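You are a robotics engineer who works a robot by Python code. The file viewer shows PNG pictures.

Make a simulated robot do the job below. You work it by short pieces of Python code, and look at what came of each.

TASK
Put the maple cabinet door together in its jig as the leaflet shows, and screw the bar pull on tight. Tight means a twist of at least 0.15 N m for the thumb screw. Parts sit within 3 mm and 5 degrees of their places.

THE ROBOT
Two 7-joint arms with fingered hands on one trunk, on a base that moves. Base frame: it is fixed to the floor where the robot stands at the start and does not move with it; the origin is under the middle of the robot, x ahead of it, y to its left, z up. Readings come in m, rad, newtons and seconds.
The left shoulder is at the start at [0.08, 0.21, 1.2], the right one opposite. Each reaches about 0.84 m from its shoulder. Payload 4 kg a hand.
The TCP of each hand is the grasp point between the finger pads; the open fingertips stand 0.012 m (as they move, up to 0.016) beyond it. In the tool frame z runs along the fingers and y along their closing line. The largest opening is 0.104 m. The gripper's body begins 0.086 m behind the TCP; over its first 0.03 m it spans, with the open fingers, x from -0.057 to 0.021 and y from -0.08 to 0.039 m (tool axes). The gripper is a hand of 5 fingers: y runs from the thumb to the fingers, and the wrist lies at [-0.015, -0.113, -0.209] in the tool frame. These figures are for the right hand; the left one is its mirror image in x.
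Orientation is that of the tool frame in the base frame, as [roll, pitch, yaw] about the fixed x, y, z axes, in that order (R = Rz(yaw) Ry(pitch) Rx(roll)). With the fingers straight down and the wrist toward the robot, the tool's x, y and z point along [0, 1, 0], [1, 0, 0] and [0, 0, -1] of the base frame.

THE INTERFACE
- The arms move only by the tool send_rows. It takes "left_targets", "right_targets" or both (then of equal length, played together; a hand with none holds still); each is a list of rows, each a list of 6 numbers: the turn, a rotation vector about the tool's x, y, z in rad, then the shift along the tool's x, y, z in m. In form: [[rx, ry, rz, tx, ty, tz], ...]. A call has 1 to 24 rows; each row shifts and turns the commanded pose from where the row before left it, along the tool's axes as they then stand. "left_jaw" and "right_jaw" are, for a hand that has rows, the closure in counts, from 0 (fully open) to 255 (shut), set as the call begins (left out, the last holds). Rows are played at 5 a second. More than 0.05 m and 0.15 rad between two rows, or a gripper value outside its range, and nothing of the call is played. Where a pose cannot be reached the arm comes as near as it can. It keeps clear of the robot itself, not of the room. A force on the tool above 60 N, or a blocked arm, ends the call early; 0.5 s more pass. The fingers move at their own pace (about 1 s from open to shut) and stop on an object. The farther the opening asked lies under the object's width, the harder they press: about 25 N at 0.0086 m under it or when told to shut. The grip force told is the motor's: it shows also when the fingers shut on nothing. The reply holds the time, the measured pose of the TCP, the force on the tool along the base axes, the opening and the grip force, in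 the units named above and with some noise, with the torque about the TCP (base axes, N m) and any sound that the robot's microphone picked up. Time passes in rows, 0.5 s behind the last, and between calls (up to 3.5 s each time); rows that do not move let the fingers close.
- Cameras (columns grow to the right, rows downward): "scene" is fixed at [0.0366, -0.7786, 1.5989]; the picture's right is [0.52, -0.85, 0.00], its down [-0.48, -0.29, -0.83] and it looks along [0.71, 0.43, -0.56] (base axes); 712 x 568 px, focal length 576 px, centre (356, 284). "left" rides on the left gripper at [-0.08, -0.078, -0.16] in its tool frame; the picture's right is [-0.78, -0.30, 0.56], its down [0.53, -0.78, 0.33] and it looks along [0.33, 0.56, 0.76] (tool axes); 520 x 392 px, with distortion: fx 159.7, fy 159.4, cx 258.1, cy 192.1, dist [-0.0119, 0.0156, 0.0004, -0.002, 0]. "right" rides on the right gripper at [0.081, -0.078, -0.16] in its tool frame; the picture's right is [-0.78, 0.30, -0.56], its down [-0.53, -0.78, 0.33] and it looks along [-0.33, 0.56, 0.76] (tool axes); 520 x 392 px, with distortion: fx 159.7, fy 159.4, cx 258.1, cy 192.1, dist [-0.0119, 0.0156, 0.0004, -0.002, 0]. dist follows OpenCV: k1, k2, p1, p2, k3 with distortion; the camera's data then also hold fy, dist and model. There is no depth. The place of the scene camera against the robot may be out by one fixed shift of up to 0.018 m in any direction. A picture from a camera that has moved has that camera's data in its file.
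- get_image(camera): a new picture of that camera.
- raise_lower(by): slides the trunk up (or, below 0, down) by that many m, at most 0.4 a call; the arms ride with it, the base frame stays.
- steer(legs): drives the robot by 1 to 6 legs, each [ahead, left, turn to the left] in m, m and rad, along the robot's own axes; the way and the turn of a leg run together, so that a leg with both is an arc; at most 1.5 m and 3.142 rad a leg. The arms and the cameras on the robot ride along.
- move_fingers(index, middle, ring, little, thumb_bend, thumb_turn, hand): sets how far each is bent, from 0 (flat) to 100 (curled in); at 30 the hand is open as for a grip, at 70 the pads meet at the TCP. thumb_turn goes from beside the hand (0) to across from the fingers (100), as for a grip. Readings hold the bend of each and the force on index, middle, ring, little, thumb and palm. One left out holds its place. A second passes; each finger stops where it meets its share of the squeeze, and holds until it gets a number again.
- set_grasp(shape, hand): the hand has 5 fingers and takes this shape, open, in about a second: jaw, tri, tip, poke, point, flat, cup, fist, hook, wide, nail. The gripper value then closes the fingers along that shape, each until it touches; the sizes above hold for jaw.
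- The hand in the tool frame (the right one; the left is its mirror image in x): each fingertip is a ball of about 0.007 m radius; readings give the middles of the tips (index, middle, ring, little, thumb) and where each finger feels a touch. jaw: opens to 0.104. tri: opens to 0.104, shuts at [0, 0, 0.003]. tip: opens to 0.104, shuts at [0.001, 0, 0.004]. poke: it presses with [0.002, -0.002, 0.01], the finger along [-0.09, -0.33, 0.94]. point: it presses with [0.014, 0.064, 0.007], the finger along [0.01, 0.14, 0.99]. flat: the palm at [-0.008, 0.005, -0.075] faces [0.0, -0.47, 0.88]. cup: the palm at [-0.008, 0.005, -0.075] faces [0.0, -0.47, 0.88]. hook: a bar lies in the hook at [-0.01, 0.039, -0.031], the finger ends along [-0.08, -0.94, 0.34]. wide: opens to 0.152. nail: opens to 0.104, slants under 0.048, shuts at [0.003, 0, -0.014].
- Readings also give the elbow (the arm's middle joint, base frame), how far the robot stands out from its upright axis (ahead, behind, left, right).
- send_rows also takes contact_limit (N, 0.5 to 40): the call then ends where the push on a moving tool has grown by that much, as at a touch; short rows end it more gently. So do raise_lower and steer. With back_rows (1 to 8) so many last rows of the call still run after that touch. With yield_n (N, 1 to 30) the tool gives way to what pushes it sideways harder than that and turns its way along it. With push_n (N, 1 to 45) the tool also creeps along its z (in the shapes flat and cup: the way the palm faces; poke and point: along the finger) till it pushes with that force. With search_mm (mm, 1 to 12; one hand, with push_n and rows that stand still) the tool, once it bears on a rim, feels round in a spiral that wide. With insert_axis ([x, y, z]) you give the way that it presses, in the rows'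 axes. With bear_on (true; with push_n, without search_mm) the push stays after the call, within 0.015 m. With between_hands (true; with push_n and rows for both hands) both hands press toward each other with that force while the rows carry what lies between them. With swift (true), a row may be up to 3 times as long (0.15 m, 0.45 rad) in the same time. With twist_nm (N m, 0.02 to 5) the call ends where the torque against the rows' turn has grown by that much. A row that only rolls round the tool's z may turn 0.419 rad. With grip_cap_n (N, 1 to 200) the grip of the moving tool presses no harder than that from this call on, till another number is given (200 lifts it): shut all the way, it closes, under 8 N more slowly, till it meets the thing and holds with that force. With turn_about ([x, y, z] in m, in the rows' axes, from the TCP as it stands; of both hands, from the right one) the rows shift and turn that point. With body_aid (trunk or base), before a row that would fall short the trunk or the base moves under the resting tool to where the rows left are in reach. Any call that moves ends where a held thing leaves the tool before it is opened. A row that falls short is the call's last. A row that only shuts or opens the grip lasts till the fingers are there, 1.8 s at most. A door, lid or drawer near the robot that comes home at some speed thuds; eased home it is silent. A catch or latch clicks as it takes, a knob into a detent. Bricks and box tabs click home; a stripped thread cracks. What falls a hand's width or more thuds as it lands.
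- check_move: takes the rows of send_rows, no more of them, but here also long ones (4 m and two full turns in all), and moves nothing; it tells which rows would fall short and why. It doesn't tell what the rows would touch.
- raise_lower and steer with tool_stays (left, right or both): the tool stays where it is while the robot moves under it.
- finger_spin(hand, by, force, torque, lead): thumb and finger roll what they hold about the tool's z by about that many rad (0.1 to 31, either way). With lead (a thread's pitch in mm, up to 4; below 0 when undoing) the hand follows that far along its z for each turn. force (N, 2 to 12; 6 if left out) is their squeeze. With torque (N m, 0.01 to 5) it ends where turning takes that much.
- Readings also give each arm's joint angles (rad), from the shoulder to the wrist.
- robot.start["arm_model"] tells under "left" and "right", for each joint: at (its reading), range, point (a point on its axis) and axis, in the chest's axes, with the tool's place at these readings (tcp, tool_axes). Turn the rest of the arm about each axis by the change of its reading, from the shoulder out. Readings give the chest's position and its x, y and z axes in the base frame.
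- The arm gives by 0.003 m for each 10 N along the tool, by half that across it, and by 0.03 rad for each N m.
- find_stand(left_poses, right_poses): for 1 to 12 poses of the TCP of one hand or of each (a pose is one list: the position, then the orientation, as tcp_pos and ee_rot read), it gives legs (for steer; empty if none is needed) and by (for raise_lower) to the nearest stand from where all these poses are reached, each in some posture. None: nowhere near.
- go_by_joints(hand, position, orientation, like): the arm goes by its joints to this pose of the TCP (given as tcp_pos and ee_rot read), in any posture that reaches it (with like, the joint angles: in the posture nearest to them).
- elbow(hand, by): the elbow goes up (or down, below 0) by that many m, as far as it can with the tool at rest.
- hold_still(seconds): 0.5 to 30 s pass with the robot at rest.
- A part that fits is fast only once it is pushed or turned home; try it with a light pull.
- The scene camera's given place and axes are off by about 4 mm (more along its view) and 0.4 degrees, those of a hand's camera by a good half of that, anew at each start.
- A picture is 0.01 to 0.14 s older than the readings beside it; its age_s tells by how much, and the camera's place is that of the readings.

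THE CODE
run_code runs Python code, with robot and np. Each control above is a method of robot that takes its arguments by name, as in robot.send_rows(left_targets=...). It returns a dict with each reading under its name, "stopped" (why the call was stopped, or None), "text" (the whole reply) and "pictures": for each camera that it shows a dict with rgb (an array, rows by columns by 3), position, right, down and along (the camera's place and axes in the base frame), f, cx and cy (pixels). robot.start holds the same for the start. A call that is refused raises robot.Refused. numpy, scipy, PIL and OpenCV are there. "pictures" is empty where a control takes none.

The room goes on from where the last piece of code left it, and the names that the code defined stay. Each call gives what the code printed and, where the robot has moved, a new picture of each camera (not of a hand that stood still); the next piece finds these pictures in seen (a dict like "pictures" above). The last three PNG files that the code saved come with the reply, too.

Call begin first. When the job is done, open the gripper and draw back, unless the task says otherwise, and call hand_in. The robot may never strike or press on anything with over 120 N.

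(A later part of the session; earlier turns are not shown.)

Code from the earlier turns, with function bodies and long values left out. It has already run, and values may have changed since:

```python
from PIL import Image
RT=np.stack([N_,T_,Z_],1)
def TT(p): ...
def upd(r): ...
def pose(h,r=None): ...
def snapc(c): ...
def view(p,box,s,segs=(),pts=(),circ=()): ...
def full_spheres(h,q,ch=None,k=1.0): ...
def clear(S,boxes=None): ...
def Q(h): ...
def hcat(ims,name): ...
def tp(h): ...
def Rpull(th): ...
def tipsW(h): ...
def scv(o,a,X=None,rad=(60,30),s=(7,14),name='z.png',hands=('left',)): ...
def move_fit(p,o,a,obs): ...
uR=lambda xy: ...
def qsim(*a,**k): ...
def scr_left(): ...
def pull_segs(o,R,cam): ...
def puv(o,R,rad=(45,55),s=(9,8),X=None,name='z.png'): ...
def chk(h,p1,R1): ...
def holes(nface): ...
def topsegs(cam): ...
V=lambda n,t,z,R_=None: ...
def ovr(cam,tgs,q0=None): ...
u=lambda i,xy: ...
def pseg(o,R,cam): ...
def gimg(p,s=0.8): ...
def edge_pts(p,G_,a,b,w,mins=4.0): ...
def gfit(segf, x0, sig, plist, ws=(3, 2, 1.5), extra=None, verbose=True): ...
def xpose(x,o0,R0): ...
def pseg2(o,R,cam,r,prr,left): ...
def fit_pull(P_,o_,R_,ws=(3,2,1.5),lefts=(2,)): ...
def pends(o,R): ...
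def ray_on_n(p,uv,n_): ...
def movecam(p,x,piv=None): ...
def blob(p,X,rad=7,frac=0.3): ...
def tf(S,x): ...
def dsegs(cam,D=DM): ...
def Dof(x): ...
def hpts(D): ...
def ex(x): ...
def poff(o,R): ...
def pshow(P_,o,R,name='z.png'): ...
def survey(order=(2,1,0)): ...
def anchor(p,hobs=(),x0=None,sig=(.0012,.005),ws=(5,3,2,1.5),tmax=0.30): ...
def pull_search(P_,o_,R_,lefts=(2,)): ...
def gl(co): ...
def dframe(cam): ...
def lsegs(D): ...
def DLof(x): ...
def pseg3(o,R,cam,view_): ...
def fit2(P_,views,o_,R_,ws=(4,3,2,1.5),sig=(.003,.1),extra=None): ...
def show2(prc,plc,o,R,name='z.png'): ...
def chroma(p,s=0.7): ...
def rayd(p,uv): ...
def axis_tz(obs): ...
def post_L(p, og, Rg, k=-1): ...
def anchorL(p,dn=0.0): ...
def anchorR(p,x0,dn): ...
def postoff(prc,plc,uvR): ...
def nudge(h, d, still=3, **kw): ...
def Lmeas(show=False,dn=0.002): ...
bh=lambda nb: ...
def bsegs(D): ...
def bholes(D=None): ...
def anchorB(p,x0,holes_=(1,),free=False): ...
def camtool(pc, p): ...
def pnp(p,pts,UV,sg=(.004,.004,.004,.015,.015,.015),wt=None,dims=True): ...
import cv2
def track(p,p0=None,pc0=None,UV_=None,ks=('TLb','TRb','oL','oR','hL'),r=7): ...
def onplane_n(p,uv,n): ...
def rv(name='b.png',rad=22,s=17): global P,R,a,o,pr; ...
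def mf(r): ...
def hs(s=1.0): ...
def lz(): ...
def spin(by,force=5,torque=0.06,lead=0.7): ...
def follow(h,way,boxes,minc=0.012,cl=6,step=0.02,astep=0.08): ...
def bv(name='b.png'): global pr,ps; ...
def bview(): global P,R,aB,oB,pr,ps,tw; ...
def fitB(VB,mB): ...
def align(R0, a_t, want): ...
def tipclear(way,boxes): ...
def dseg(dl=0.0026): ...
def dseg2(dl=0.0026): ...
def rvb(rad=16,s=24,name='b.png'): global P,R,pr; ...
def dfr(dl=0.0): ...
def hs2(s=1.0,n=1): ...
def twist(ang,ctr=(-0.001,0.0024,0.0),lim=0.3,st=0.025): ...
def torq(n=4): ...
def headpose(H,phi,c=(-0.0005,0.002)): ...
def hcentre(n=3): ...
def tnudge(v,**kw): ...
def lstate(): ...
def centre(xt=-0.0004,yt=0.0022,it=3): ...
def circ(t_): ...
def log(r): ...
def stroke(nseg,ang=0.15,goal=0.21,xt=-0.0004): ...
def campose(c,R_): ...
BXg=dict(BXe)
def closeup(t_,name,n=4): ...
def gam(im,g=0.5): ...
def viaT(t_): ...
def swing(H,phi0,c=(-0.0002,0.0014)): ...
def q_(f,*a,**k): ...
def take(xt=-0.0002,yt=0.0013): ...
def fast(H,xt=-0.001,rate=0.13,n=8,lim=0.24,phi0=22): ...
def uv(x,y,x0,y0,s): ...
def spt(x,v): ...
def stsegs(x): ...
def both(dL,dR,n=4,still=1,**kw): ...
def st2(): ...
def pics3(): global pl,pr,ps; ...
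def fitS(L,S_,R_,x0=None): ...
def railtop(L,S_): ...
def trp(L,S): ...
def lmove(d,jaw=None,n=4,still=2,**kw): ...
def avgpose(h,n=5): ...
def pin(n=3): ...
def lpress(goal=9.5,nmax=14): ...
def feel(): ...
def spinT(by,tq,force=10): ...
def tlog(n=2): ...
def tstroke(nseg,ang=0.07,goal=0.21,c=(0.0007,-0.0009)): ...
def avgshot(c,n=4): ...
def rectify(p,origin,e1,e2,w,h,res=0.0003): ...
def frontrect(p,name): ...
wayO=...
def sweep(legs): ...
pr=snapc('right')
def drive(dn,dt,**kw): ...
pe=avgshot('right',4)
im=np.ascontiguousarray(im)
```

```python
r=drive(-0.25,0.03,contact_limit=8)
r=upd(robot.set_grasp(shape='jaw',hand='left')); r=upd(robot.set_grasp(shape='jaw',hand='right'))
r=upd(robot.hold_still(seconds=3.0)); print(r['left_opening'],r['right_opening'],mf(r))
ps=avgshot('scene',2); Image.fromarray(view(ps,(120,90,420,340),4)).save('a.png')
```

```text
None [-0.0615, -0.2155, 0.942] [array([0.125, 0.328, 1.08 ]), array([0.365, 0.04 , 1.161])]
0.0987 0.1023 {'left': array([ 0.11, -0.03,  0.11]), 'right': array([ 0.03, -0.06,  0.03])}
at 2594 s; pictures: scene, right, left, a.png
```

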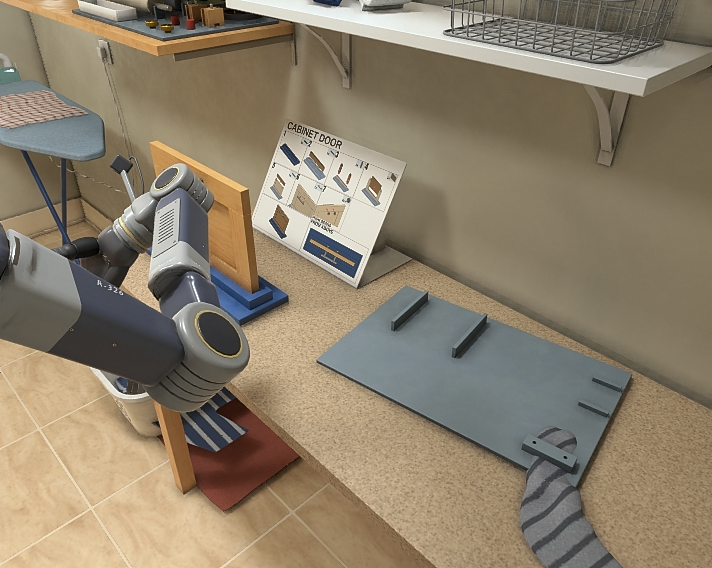

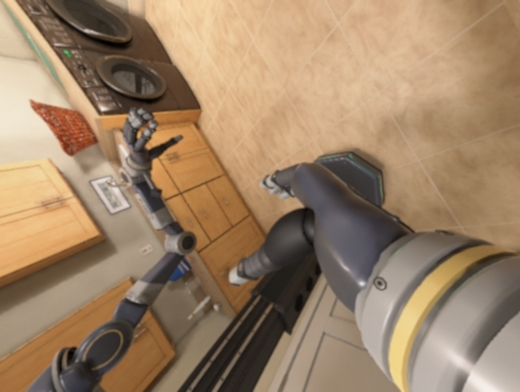

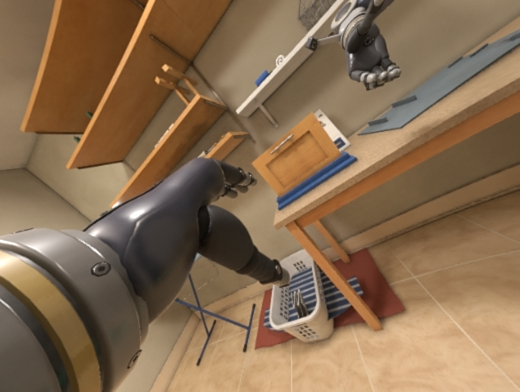

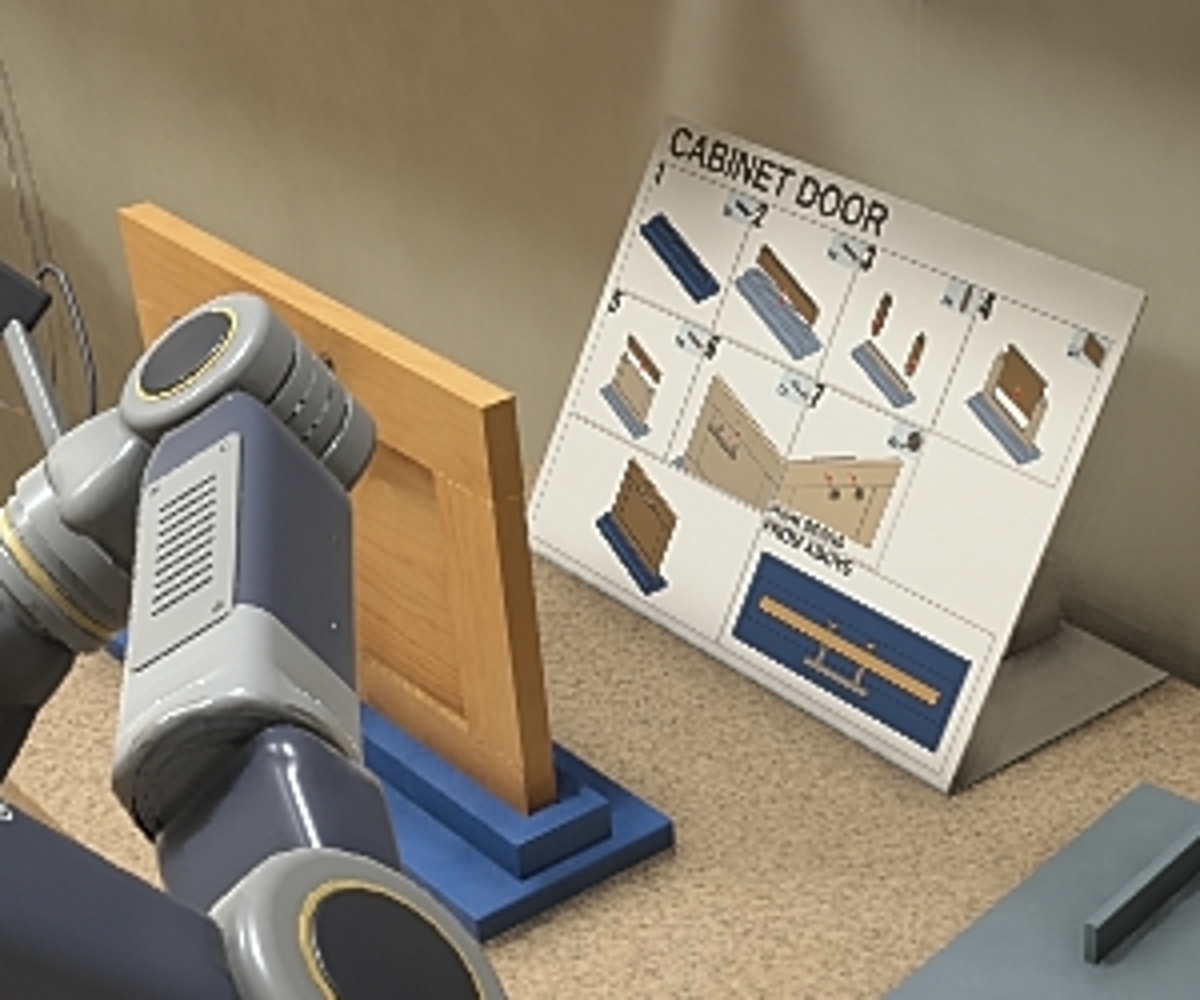

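```python
r=drive(-0.17,0.0,contact_limit=8)
upd(robot.hold_still(seconds=1.0)); ps=avgshot('scene',2); s0=robot.start['pictures']['scene']['rgb']
hcat([s0,ps['rgb']],'a.png')
Image.fromarray(view(ps,(120,110,320,340),5)).save('b.png')
```

```text
None [-0.2267, -0.1745, 0.947] [array([-0.044,  0.327,  1.08 ]), array([0.197, 0.04 , 1.16 ])]
at 2600 s; pictures: scene, right, left, a.png, b.png
```

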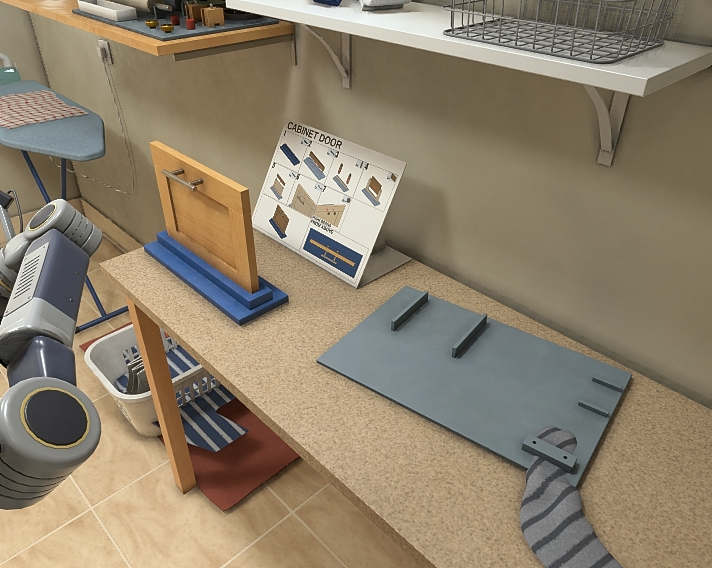

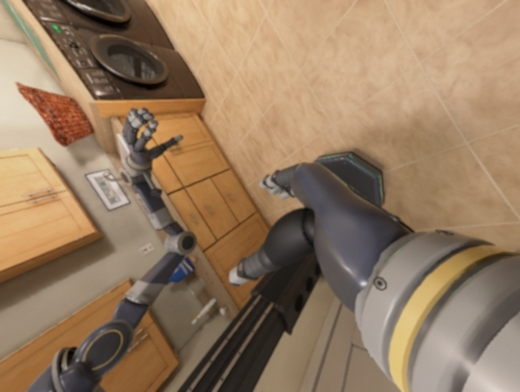

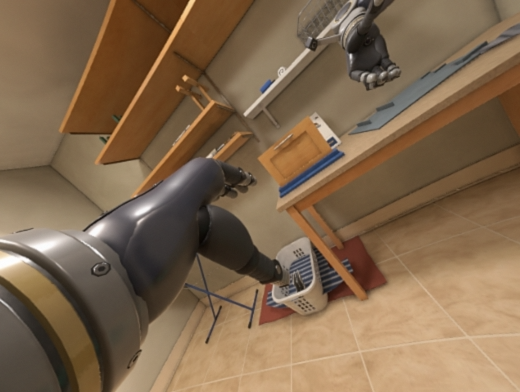

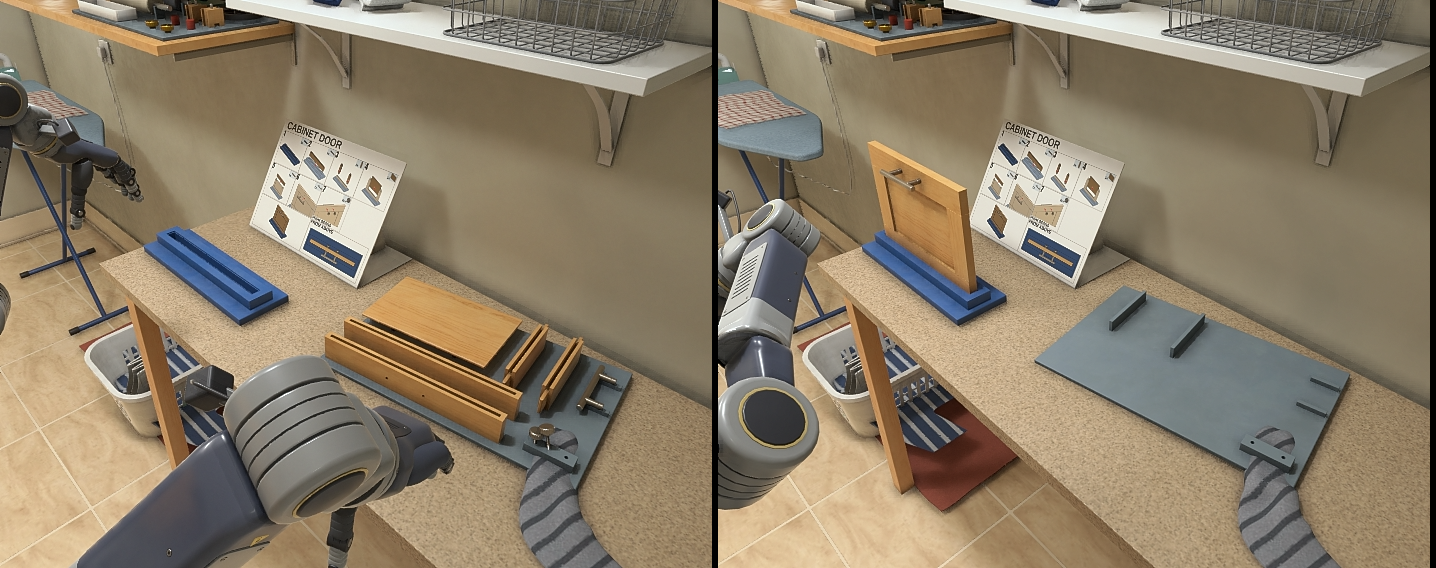

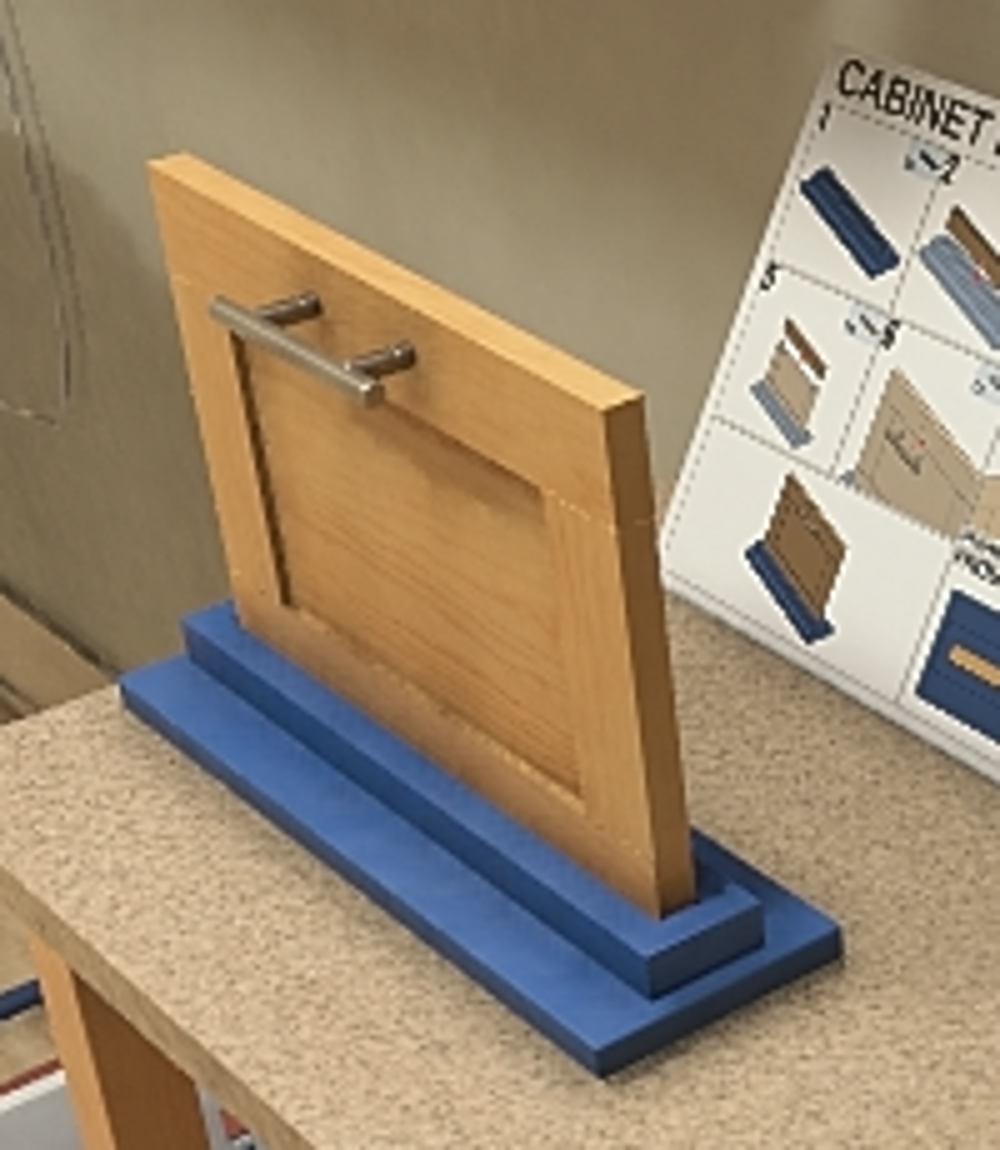

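Request:
hand_in()

```text
Handed in.
```

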